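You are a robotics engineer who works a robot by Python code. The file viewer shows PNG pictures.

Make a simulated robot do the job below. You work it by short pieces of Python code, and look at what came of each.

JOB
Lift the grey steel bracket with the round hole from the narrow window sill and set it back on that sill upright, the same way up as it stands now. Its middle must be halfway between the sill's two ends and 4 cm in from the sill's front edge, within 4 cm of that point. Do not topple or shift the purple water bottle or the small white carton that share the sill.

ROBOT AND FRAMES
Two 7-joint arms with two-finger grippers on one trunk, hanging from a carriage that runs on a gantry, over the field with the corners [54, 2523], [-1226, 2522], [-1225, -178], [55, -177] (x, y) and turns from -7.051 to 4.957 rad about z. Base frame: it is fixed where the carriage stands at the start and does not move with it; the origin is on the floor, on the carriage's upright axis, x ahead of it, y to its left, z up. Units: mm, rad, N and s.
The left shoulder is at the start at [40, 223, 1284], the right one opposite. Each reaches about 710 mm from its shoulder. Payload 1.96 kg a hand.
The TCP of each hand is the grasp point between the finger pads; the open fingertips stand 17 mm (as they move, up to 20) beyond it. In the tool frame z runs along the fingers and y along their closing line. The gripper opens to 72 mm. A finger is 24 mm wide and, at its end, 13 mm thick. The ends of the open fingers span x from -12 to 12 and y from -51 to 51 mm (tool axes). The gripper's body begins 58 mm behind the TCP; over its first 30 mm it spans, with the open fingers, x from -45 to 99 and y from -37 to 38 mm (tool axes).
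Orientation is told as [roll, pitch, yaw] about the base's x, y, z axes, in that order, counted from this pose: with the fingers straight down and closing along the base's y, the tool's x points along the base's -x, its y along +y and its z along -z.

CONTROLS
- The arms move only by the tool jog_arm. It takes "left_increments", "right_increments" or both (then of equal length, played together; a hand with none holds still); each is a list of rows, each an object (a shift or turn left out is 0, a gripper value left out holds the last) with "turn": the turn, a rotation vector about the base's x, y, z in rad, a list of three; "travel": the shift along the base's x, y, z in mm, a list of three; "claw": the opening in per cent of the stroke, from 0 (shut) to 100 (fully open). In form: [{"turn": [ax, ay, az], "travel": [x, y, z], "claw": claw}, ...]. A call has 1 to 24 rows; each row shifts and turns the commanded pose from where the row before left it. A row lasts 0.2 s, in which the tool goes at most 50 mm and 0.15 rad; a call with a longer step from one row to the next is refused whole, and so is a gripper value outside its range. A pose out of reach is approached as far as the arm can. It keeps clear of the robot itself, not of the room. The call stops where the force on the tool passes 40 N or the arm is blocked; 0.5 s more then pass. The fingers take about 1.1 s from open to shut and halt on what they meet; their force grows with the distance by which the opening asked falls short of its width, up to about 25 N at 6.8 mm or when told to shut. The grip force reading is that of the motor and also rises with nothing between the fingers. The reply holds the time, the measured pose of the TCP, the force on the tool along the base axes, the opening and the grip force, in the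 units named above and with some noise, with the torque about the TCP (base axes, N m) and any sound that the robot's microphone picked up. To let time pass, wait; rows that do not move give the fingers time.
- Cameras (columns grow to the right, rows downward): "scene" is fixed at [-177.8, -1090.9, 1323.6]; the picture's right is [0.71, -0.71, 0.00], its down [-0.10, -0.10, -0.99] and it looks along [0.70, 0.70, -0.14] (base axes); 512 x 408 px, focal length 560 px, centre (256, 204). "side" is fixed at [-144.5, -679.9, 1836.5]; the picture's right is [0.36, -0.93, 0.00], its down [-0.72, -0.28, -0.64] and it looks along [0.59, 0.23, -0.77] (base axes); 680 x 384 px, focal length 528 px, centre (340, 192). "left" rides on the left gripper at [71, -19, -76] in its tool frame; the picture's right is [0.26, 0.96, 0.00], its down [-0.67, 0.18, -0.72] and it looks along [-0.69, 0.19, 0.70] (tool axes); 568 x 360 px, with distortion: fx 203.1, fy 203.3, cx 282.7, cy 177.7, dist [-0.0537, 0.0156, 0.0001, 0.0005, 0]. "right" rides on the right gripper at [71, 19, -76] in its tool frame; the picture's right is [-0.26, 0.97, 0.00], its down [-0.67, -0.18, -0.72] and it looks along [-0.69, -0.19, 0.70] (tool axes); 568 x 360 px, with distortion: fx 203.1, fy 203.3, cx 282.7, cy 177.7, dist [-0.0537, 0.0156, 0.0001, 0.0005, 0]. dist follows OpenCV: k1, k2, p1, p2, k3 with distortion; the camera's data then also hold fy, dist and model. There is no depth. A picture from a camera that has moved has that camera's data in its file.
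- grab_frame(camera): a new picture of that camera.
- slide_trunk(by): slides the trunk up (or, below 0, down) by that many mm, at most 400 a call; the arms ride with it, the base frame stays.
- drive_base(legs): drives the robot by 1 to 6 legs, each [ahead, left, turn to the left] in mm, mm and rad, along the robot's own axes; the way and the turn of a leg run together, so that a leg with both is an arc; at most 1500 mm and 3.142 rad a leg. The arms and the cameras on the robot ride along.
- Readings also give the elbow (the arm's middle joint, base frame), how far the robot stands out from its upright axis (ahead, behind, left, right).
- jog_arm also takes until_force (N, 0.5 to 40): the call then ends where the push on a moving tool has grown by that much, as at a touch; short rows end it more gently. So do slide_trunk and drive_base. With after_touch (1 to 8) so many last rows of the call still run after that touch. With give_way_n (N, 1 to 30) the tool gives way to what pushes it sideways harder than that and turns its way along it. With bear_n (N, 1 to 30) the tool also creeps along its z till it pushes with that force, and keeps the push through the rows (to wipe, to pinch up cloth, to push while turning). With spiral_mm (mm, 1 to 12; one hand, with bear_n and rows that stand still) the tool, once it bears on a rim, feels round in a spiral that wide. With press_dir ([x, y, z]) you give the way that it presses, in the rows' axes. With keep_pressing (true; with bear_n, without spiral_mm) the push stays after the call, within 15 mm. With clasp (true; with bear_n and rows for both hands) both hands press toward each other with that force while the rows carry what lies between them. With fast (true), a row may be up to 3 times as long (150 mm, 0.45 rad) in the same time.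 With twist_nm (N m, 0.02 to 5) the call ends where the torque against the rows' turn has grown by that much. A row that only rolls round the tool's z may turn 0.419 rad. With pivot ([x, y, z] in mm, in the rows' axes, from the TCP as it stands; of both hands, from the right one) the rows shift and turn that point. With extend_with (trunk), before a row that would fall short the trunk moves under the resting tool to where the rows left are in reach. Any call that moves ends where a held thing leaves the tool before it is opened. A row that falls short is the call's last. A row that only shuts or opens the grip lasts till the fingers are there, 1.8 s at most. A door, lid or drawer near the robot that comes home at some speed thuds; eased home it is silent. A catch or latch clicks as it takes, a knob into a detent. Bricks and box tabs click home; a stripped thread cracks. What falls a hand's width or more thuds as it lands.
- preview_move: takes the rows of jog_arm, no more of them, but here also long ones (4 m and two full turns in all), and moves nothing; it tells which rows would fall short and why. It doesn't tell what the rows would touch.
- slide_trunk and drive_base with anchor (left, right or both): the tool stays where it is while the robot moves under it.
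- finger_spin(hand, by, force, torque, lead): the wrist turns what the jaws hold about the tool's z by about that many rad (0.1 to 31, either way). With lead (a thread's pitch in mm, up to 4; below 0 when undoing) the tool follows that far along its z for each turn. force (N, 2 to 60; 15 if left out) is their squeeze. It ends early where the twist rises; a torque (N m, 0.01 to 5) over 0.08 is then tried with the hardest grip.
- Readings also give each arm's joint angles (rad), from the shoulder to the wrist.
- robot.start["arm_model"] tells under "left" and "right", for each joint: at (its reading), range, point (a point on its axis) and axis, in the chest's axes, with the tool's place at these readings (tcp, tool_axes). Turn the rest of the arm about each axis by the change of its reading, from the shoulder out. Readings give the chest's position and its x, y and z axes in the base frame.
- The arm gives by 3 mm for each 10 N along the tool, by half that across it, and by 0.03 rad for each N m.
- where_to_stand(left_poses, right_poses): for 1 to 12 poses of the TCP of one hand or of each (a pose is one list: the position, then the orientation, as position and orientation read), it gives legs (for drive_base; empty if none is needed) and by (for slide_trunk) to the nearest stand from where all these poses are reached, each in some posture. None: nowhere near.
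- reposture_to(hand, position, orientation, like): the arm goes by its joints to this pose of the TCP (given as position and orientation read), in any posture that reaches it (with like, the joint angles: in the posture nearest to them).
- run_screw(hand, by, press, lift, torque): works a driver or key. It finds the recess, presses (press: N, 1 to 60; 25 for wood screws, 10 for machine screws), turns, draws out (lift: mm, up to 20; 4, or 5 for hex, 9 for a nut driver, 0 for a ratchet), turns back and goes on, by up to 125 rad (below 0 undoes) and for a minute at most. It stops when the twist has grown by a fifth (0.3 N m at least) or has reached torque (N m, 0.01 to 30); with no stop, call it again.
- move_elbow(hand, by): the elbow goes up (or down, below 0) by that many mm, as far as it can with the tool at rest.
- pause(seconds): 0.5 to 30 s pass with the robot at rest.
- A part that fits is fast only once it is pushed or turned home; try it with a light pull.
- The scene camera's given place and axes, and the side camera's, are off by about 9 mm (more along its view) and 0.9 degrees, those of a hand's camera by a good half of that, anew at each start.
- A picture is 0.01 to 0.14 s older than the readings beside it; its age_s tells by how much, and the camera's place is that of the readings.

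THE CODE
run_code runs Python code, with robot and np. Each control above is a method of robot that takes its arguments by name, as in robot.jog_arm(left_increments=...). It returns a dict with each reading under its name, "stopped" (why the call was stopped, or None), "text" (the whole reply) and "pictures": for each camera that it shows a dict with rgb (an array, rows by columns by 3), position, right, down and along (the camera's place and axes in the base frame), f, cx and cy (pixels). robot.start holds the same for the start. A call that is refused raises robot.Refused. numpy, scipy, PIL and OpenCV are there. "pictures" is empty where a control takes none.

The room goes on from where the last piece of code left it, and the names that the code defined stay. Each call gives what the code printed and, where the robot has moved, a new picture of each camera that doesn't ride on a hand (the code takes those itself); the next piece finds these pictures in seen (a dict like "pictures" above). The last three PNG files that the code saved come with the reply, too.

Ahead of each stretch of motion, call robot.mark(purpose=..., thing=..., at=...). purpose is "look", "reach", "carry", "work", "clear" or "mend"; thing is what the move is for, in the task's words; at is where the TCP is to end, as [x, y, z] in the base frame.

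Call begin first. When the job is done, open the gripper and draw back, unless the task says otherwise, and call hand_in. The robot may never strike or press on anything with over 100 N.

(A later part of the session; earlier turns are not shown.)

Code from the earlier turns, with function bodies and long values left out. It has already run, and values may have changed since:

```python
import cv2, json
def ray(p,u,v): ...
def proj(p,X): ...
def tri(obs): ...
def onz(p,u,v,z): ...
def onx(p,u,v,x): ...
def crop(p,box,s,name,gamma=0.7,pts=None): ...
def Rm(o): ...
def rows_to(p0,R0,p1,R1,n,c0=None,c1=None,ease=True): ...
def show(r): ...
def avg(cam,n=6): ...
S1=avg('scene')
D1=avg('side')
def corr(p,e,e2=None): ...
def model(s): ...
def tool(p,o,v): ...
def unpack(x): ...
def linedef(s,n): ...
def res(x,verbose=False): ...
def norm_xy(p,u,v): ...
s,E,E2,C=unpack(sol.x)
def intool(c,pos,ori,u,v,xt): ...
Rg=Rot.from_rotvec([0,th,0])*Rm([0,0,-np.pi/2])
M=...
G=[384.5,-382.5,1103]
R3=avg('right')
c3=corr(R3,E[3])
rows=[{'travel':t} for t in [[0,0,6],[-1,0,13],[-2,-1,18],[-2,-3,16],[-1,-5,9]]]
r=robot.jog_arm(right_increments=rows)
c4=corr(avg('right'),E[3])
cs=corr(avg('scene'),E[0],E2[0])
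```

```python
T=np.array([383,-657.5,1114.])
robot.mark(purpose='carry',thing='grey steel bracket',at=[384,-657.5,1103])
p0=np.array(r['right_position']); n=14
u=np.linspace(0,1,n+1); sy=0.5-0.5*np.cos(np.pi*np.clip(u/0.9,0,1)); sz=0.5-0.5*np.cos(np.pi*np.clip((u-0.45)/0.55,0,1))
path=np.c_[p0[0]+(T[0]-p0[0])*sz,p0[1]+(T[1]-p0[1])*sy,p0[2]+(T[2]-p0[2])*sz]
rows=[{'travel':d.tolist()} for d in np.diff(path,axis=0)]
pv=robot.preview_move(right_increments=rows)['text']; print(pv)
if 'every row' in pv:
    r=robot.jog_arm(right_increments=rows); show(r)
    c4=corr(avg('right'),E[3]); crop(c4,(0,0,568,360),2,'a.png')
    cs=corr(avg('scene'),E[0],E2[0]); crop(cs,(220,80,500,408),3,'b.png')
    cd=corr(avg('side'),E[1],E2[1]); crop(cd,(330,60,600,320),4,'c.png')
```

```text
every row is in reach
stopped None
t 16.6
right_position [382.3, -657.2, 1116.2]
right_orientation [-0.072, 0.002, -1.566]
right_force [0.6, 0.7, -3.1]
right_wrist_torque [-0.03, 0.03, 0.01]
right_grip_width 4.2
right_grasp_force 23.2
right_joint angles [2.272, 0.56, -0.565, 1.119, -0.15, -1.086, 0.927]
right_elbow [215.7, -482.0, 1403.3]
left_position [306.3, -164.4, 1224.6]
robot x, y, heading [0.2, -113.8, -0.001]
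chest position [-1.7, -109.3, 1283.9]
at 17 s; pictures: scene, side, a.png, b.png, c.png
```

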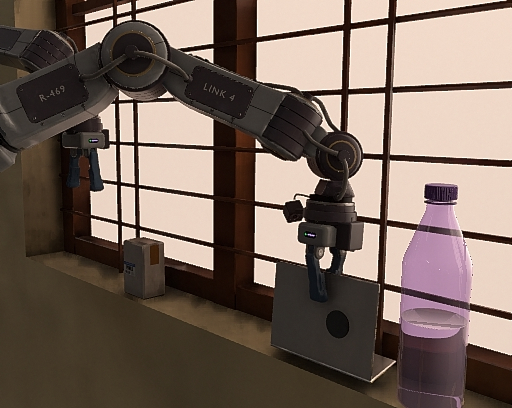

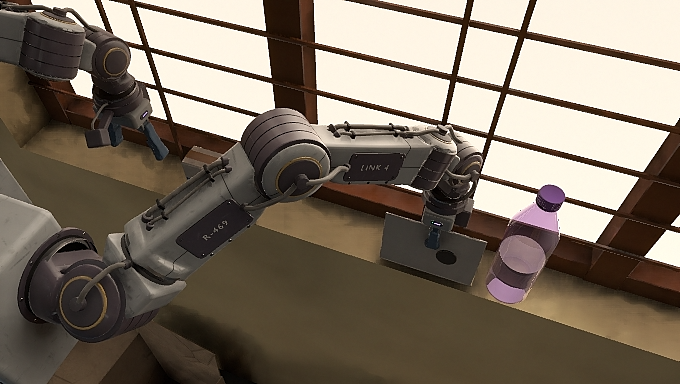

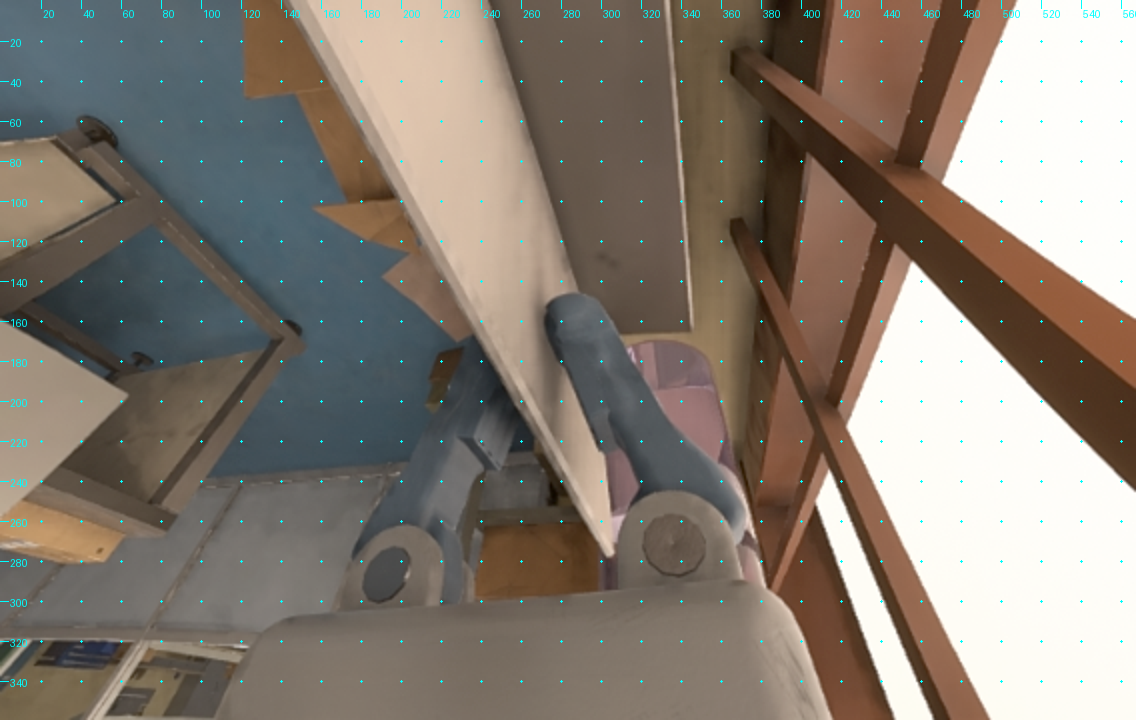

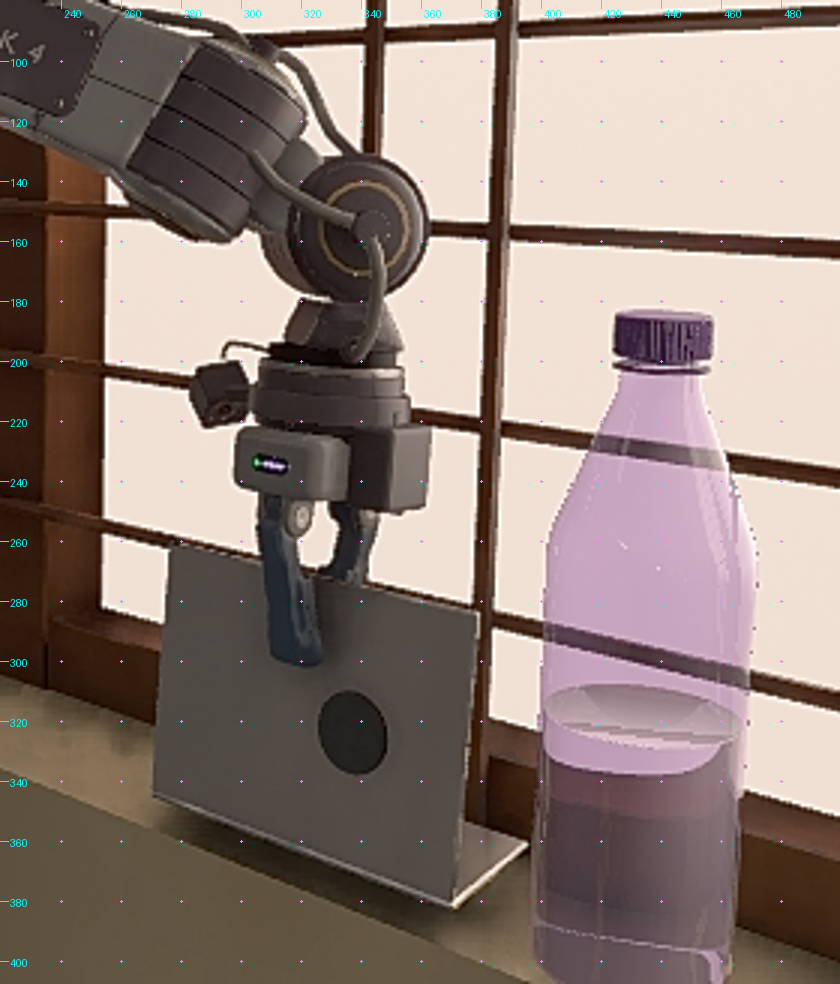

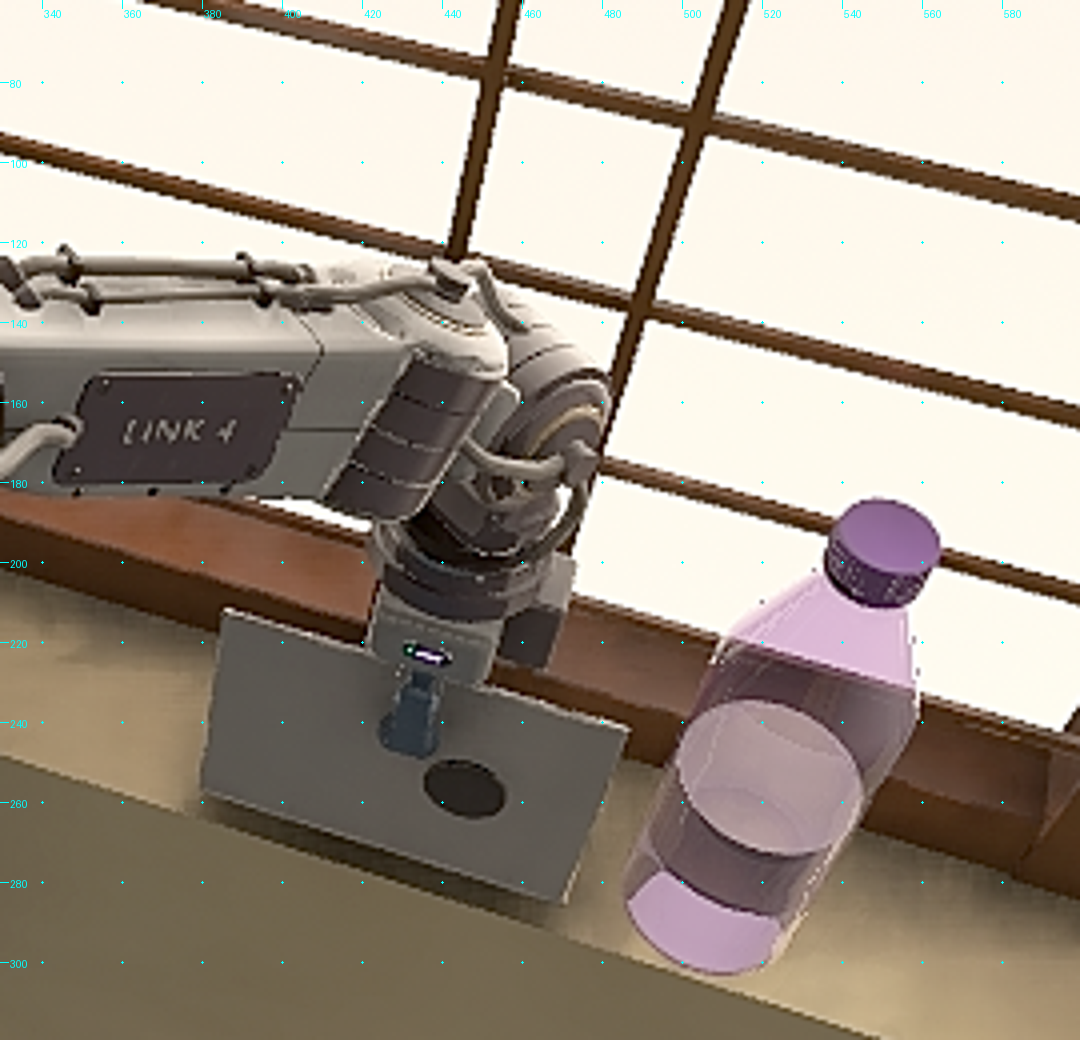

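```python
print(tri([(cs,370.5,381.5),(cd,470.5,285)]),tri([(cs,270.7,344.5),(cd,379.7,257)]))
robot.mark(purpose='carry',thing='grey steel bracket',at=[384.5,-657.5,1103])
rows=[{'travel':t} for t in [[1,0,-4],[1,0,-3.5],[0,0,-2],[0,0,-1.5],[0,0,-1.5],[0,0,-1.5],[0,0,-1.5]]]
r=robot.jog_arm(right_increments=rows,until_force=2.5); show(r)
```

```text
(array([ 371.2, -738.6, 1017.4]), [0.1, 0.1]) (array([ 370.2, -571.9, 1016.1]), [0.0, 0.0])
stopped stopped in row 7 (right hand): the force on the tool changed by as much as was asked; the commanded pose now lies on the row's line, as far along as the tool got
t 18.5
right_position [383.9, -657.1, 1103.9]
right_orientation [-0.072, 0.002, -1.566]
right_force [-0.5, 1.1, -3.0]
right_wrist_torque [0.08, 0.01, -0.01]
right_grip_width 4.2
right_grasp_force 22.7
right_joint angles [2.238, 0.571, -0.543, 1.107, -0.147, -1.066, 0.932]
right_elbow [220.8, -485.0, 1396.6]
left_position [306.3, -164.4, 1224.5]
robot x, y, heading [0.2, -113.8, -0.001]
chest position [-1.7, -109.3, 1283.9]
at 18 s; pictures: scene, side
```

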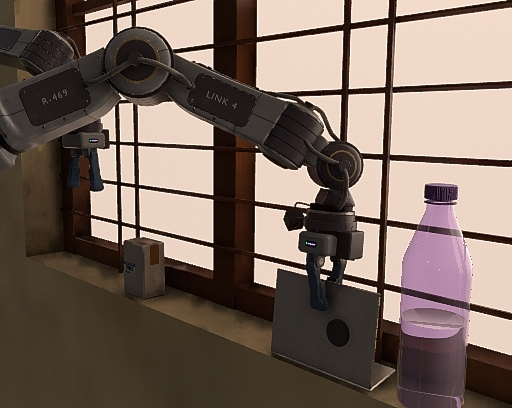

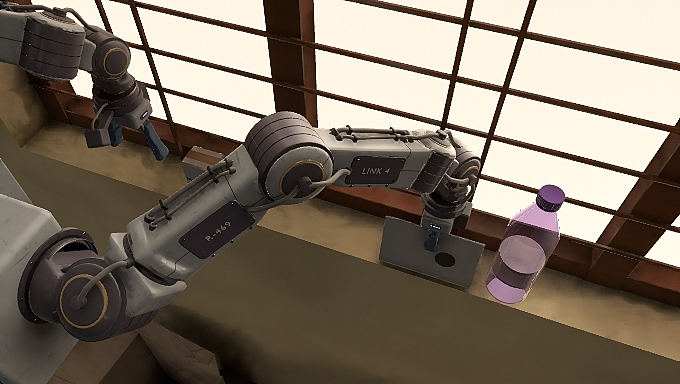

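```python
robot.mark(purpose='clear',thing='grey steel bracket',at=[385,-657,1103.5])
rows=[{'claw':14,'travel':[0,0,-0.5]}]+[{'claw':c} for c in [24,35,46,58,72]]+[{'claw':100,'travel':[1,0,0]}]
r=robot.jog_arm(right_increments=rows); show(r); print([l for l in r['text'].split('\n') if 'sound' in l or 'hear' in l])
c4=corr(avg('right'),E[3]); crop(c4,(0,0,568,360),2,'a.png')
cs=corr(avg('scene'),E[0],E2[0]); crop(cs,(220,80,500,408),3,'b.png')
```

```text
stopped None
t 21.6
right_position [385.5, -656.8, 1103.0]
right_orientation [-0.072, 0.002, -1.566]
right_force [-0.8, 0.4, 0.4]
right_wrist_torque [-0.01, 0.04, 0.03]
right_grip_width 72.0
right_grasp_force 0.1
right_joint angles [2.234, 0.572, -0.539, 1.103, -0.147, -1.065, 0.932]
right_elbow [220.8, -485.0, 1396.6]
left_position [306.5, -164.5, 1224.6]
robot x, y, heading [0.2, -113.8, -0.001]
chest position [-1.6, -109.5, 1283.9]
[]
at 22 s; pictures: scene, side, a.png, b.png
```

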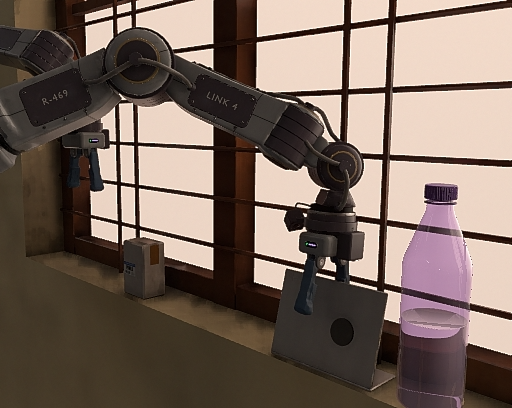

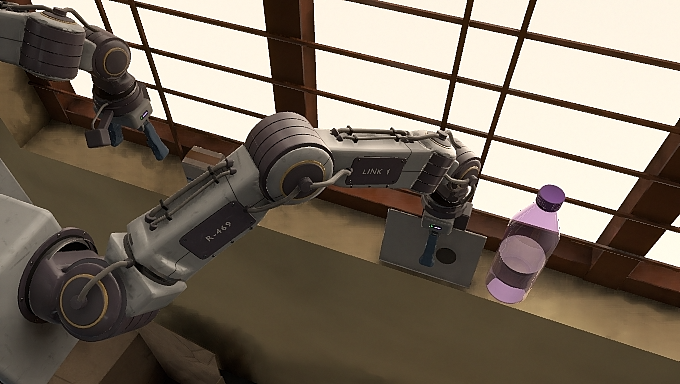

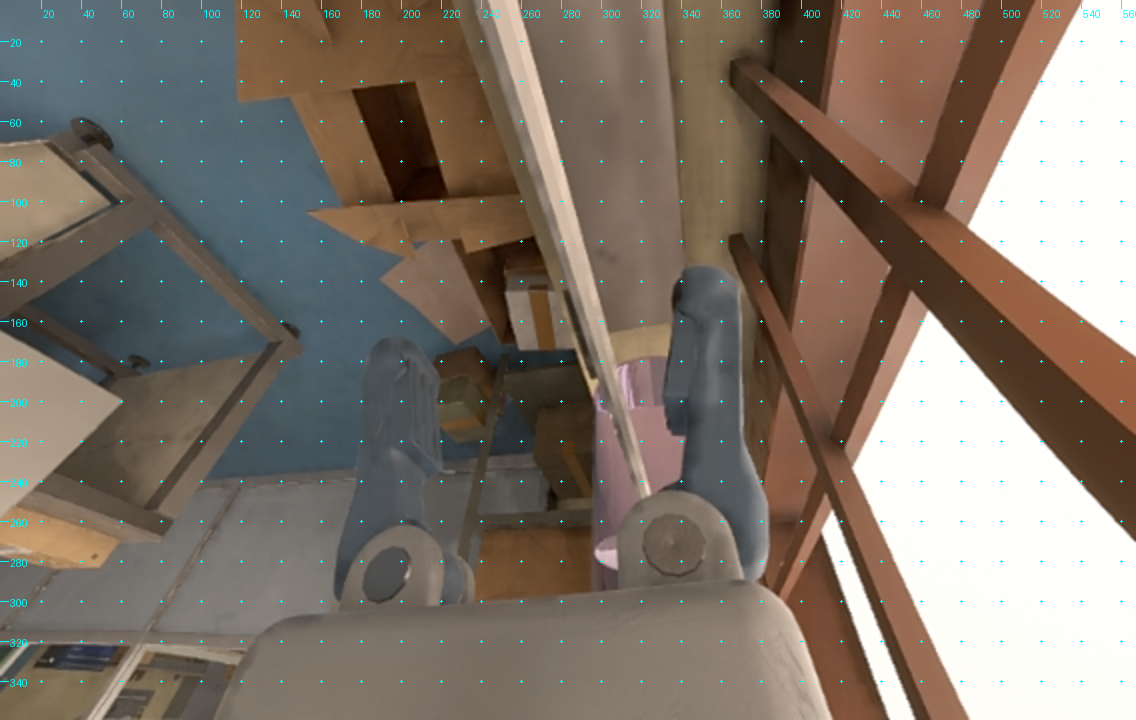

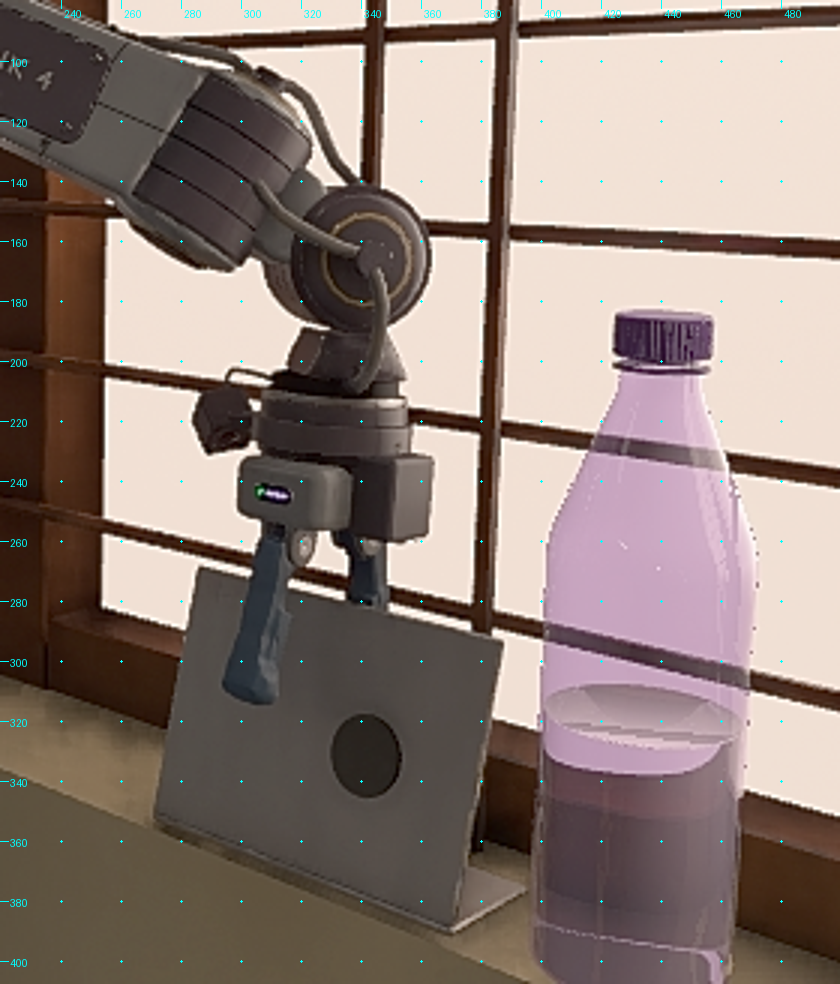

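```python
tr=[[0,0,10],[0,0,20],[0,0,25],[-6,2,25],[-18,5,22],[-28,7,17],[-28,7,11],[-20,5,6],[-8,2,2]]
rows=[{'travel':t} for t in tr]
robot.mark(purpose='clear',thing='grey steel bracket',at=(np.array(r['right_position'])+np.sum(tr,0)).tolist())
pv=robot.preview_move(right_increments=rows)['text']; print(pv)
if 'every row' in pv:
    r=robot.jog_arm(right_increments=rows); show(r)
s2=dict(s); s2.update(bx=372.7,by=-655.5,byaw=0.004); M2=model(s2)
pp=[M2[k] for k in ['BR','BL','TR','TL','FR']]
cs=corr(avg('scene'),E[0],E2[0]); crop(cs,(240,230,480,408),4,'b.png',pts=pp)
cd=corr(avg('side'),E[1],E2[1]); crop(cd,(350,170,600,320),4,'c.png',pts=pp)
def shift(a,b,box):
    f=lambda p: p['rgb'][box[1]:box[3],box[0]:box[2]].astype(np.float32).mean(2)
    return np.round(cv2.phaseCorrelate(f(a),f(b))[0],2), np.abs(f(a)-f(b)).mean().round(2)
print('bottle',shift(S1,cs,(400,176,480,404)),shift(D1,cd,(500,180,572,308)),'carton',shift(S1,cs,(118,232,158,304)))
```

```text
every row is in reach
stopped None
t 23.7
right_position [277.9, -629.3, 1241.3]
right_orientation [-0.072, 0.001, -1.565]
right_force [-0.1, 0.8, 0.2]
right_wrist_torque [-0.01, -0.04, -0.01]
right_grip_width 72.0
right_grasp_force 0.1
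right_joint angles [2.801, 0.267, -0.913, 1.613, -0.14, -1.152, 0.756]
right_elbow [137.0, -420.5, 1511.3]
left_position [306.4, -164.5, 1224.6]
robot x, y, heading [0.2, -113.8, -0.001]
chest position [-1.6, -109.5, 1283.9]
bottle (array([-0.  , -0.02]), np.float32(0.57)) (array([-0.  ,  0.01]), np.float32(0.92)) carton (array([ 0.09, -0.02]), np.float32(2.76))
at 24 s; pictures: scene, side, b.png, c.png
```

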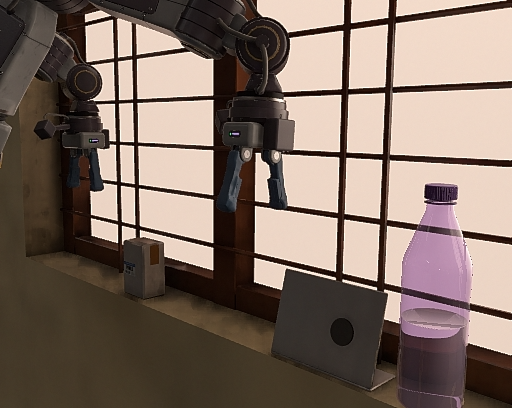

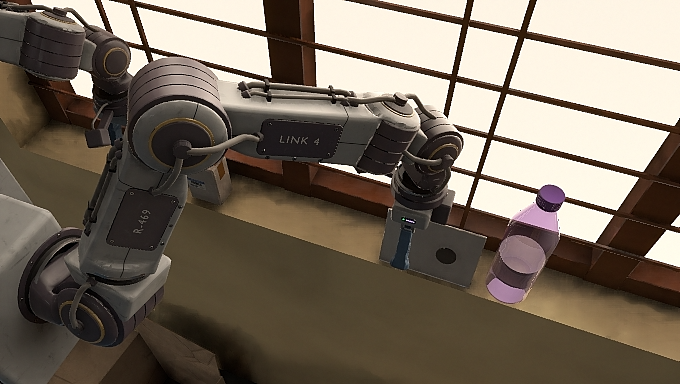

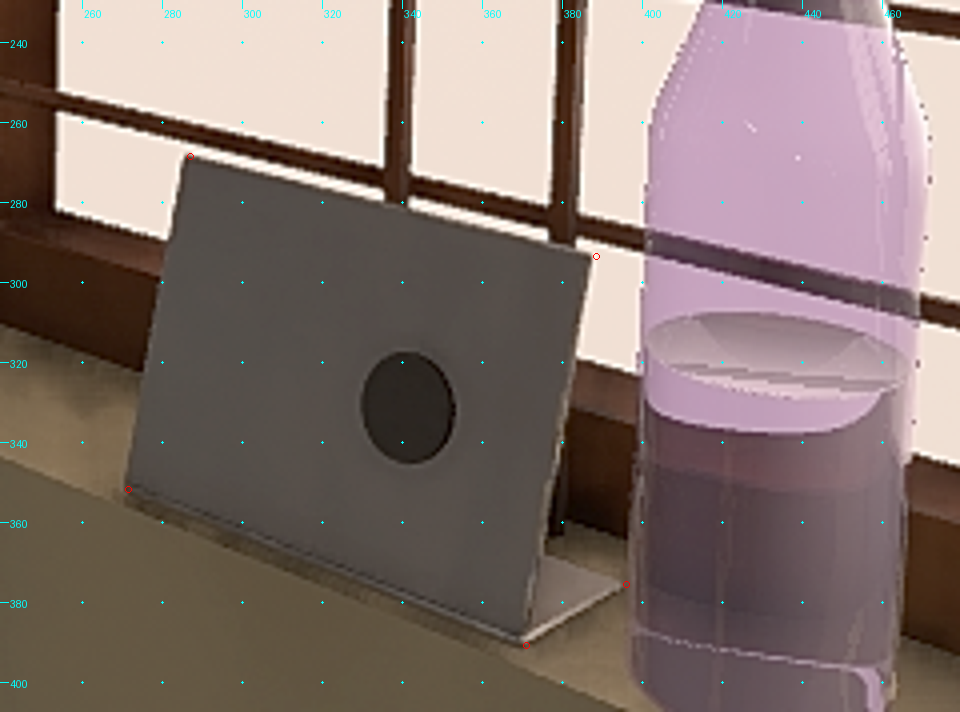

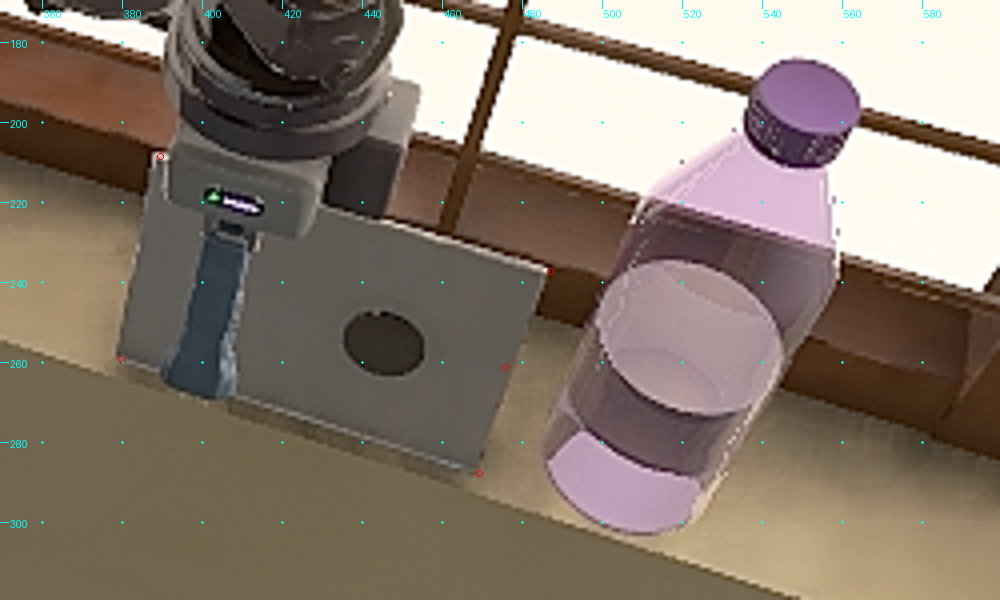

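Request:
hand_in()

```text
Handed in.
```

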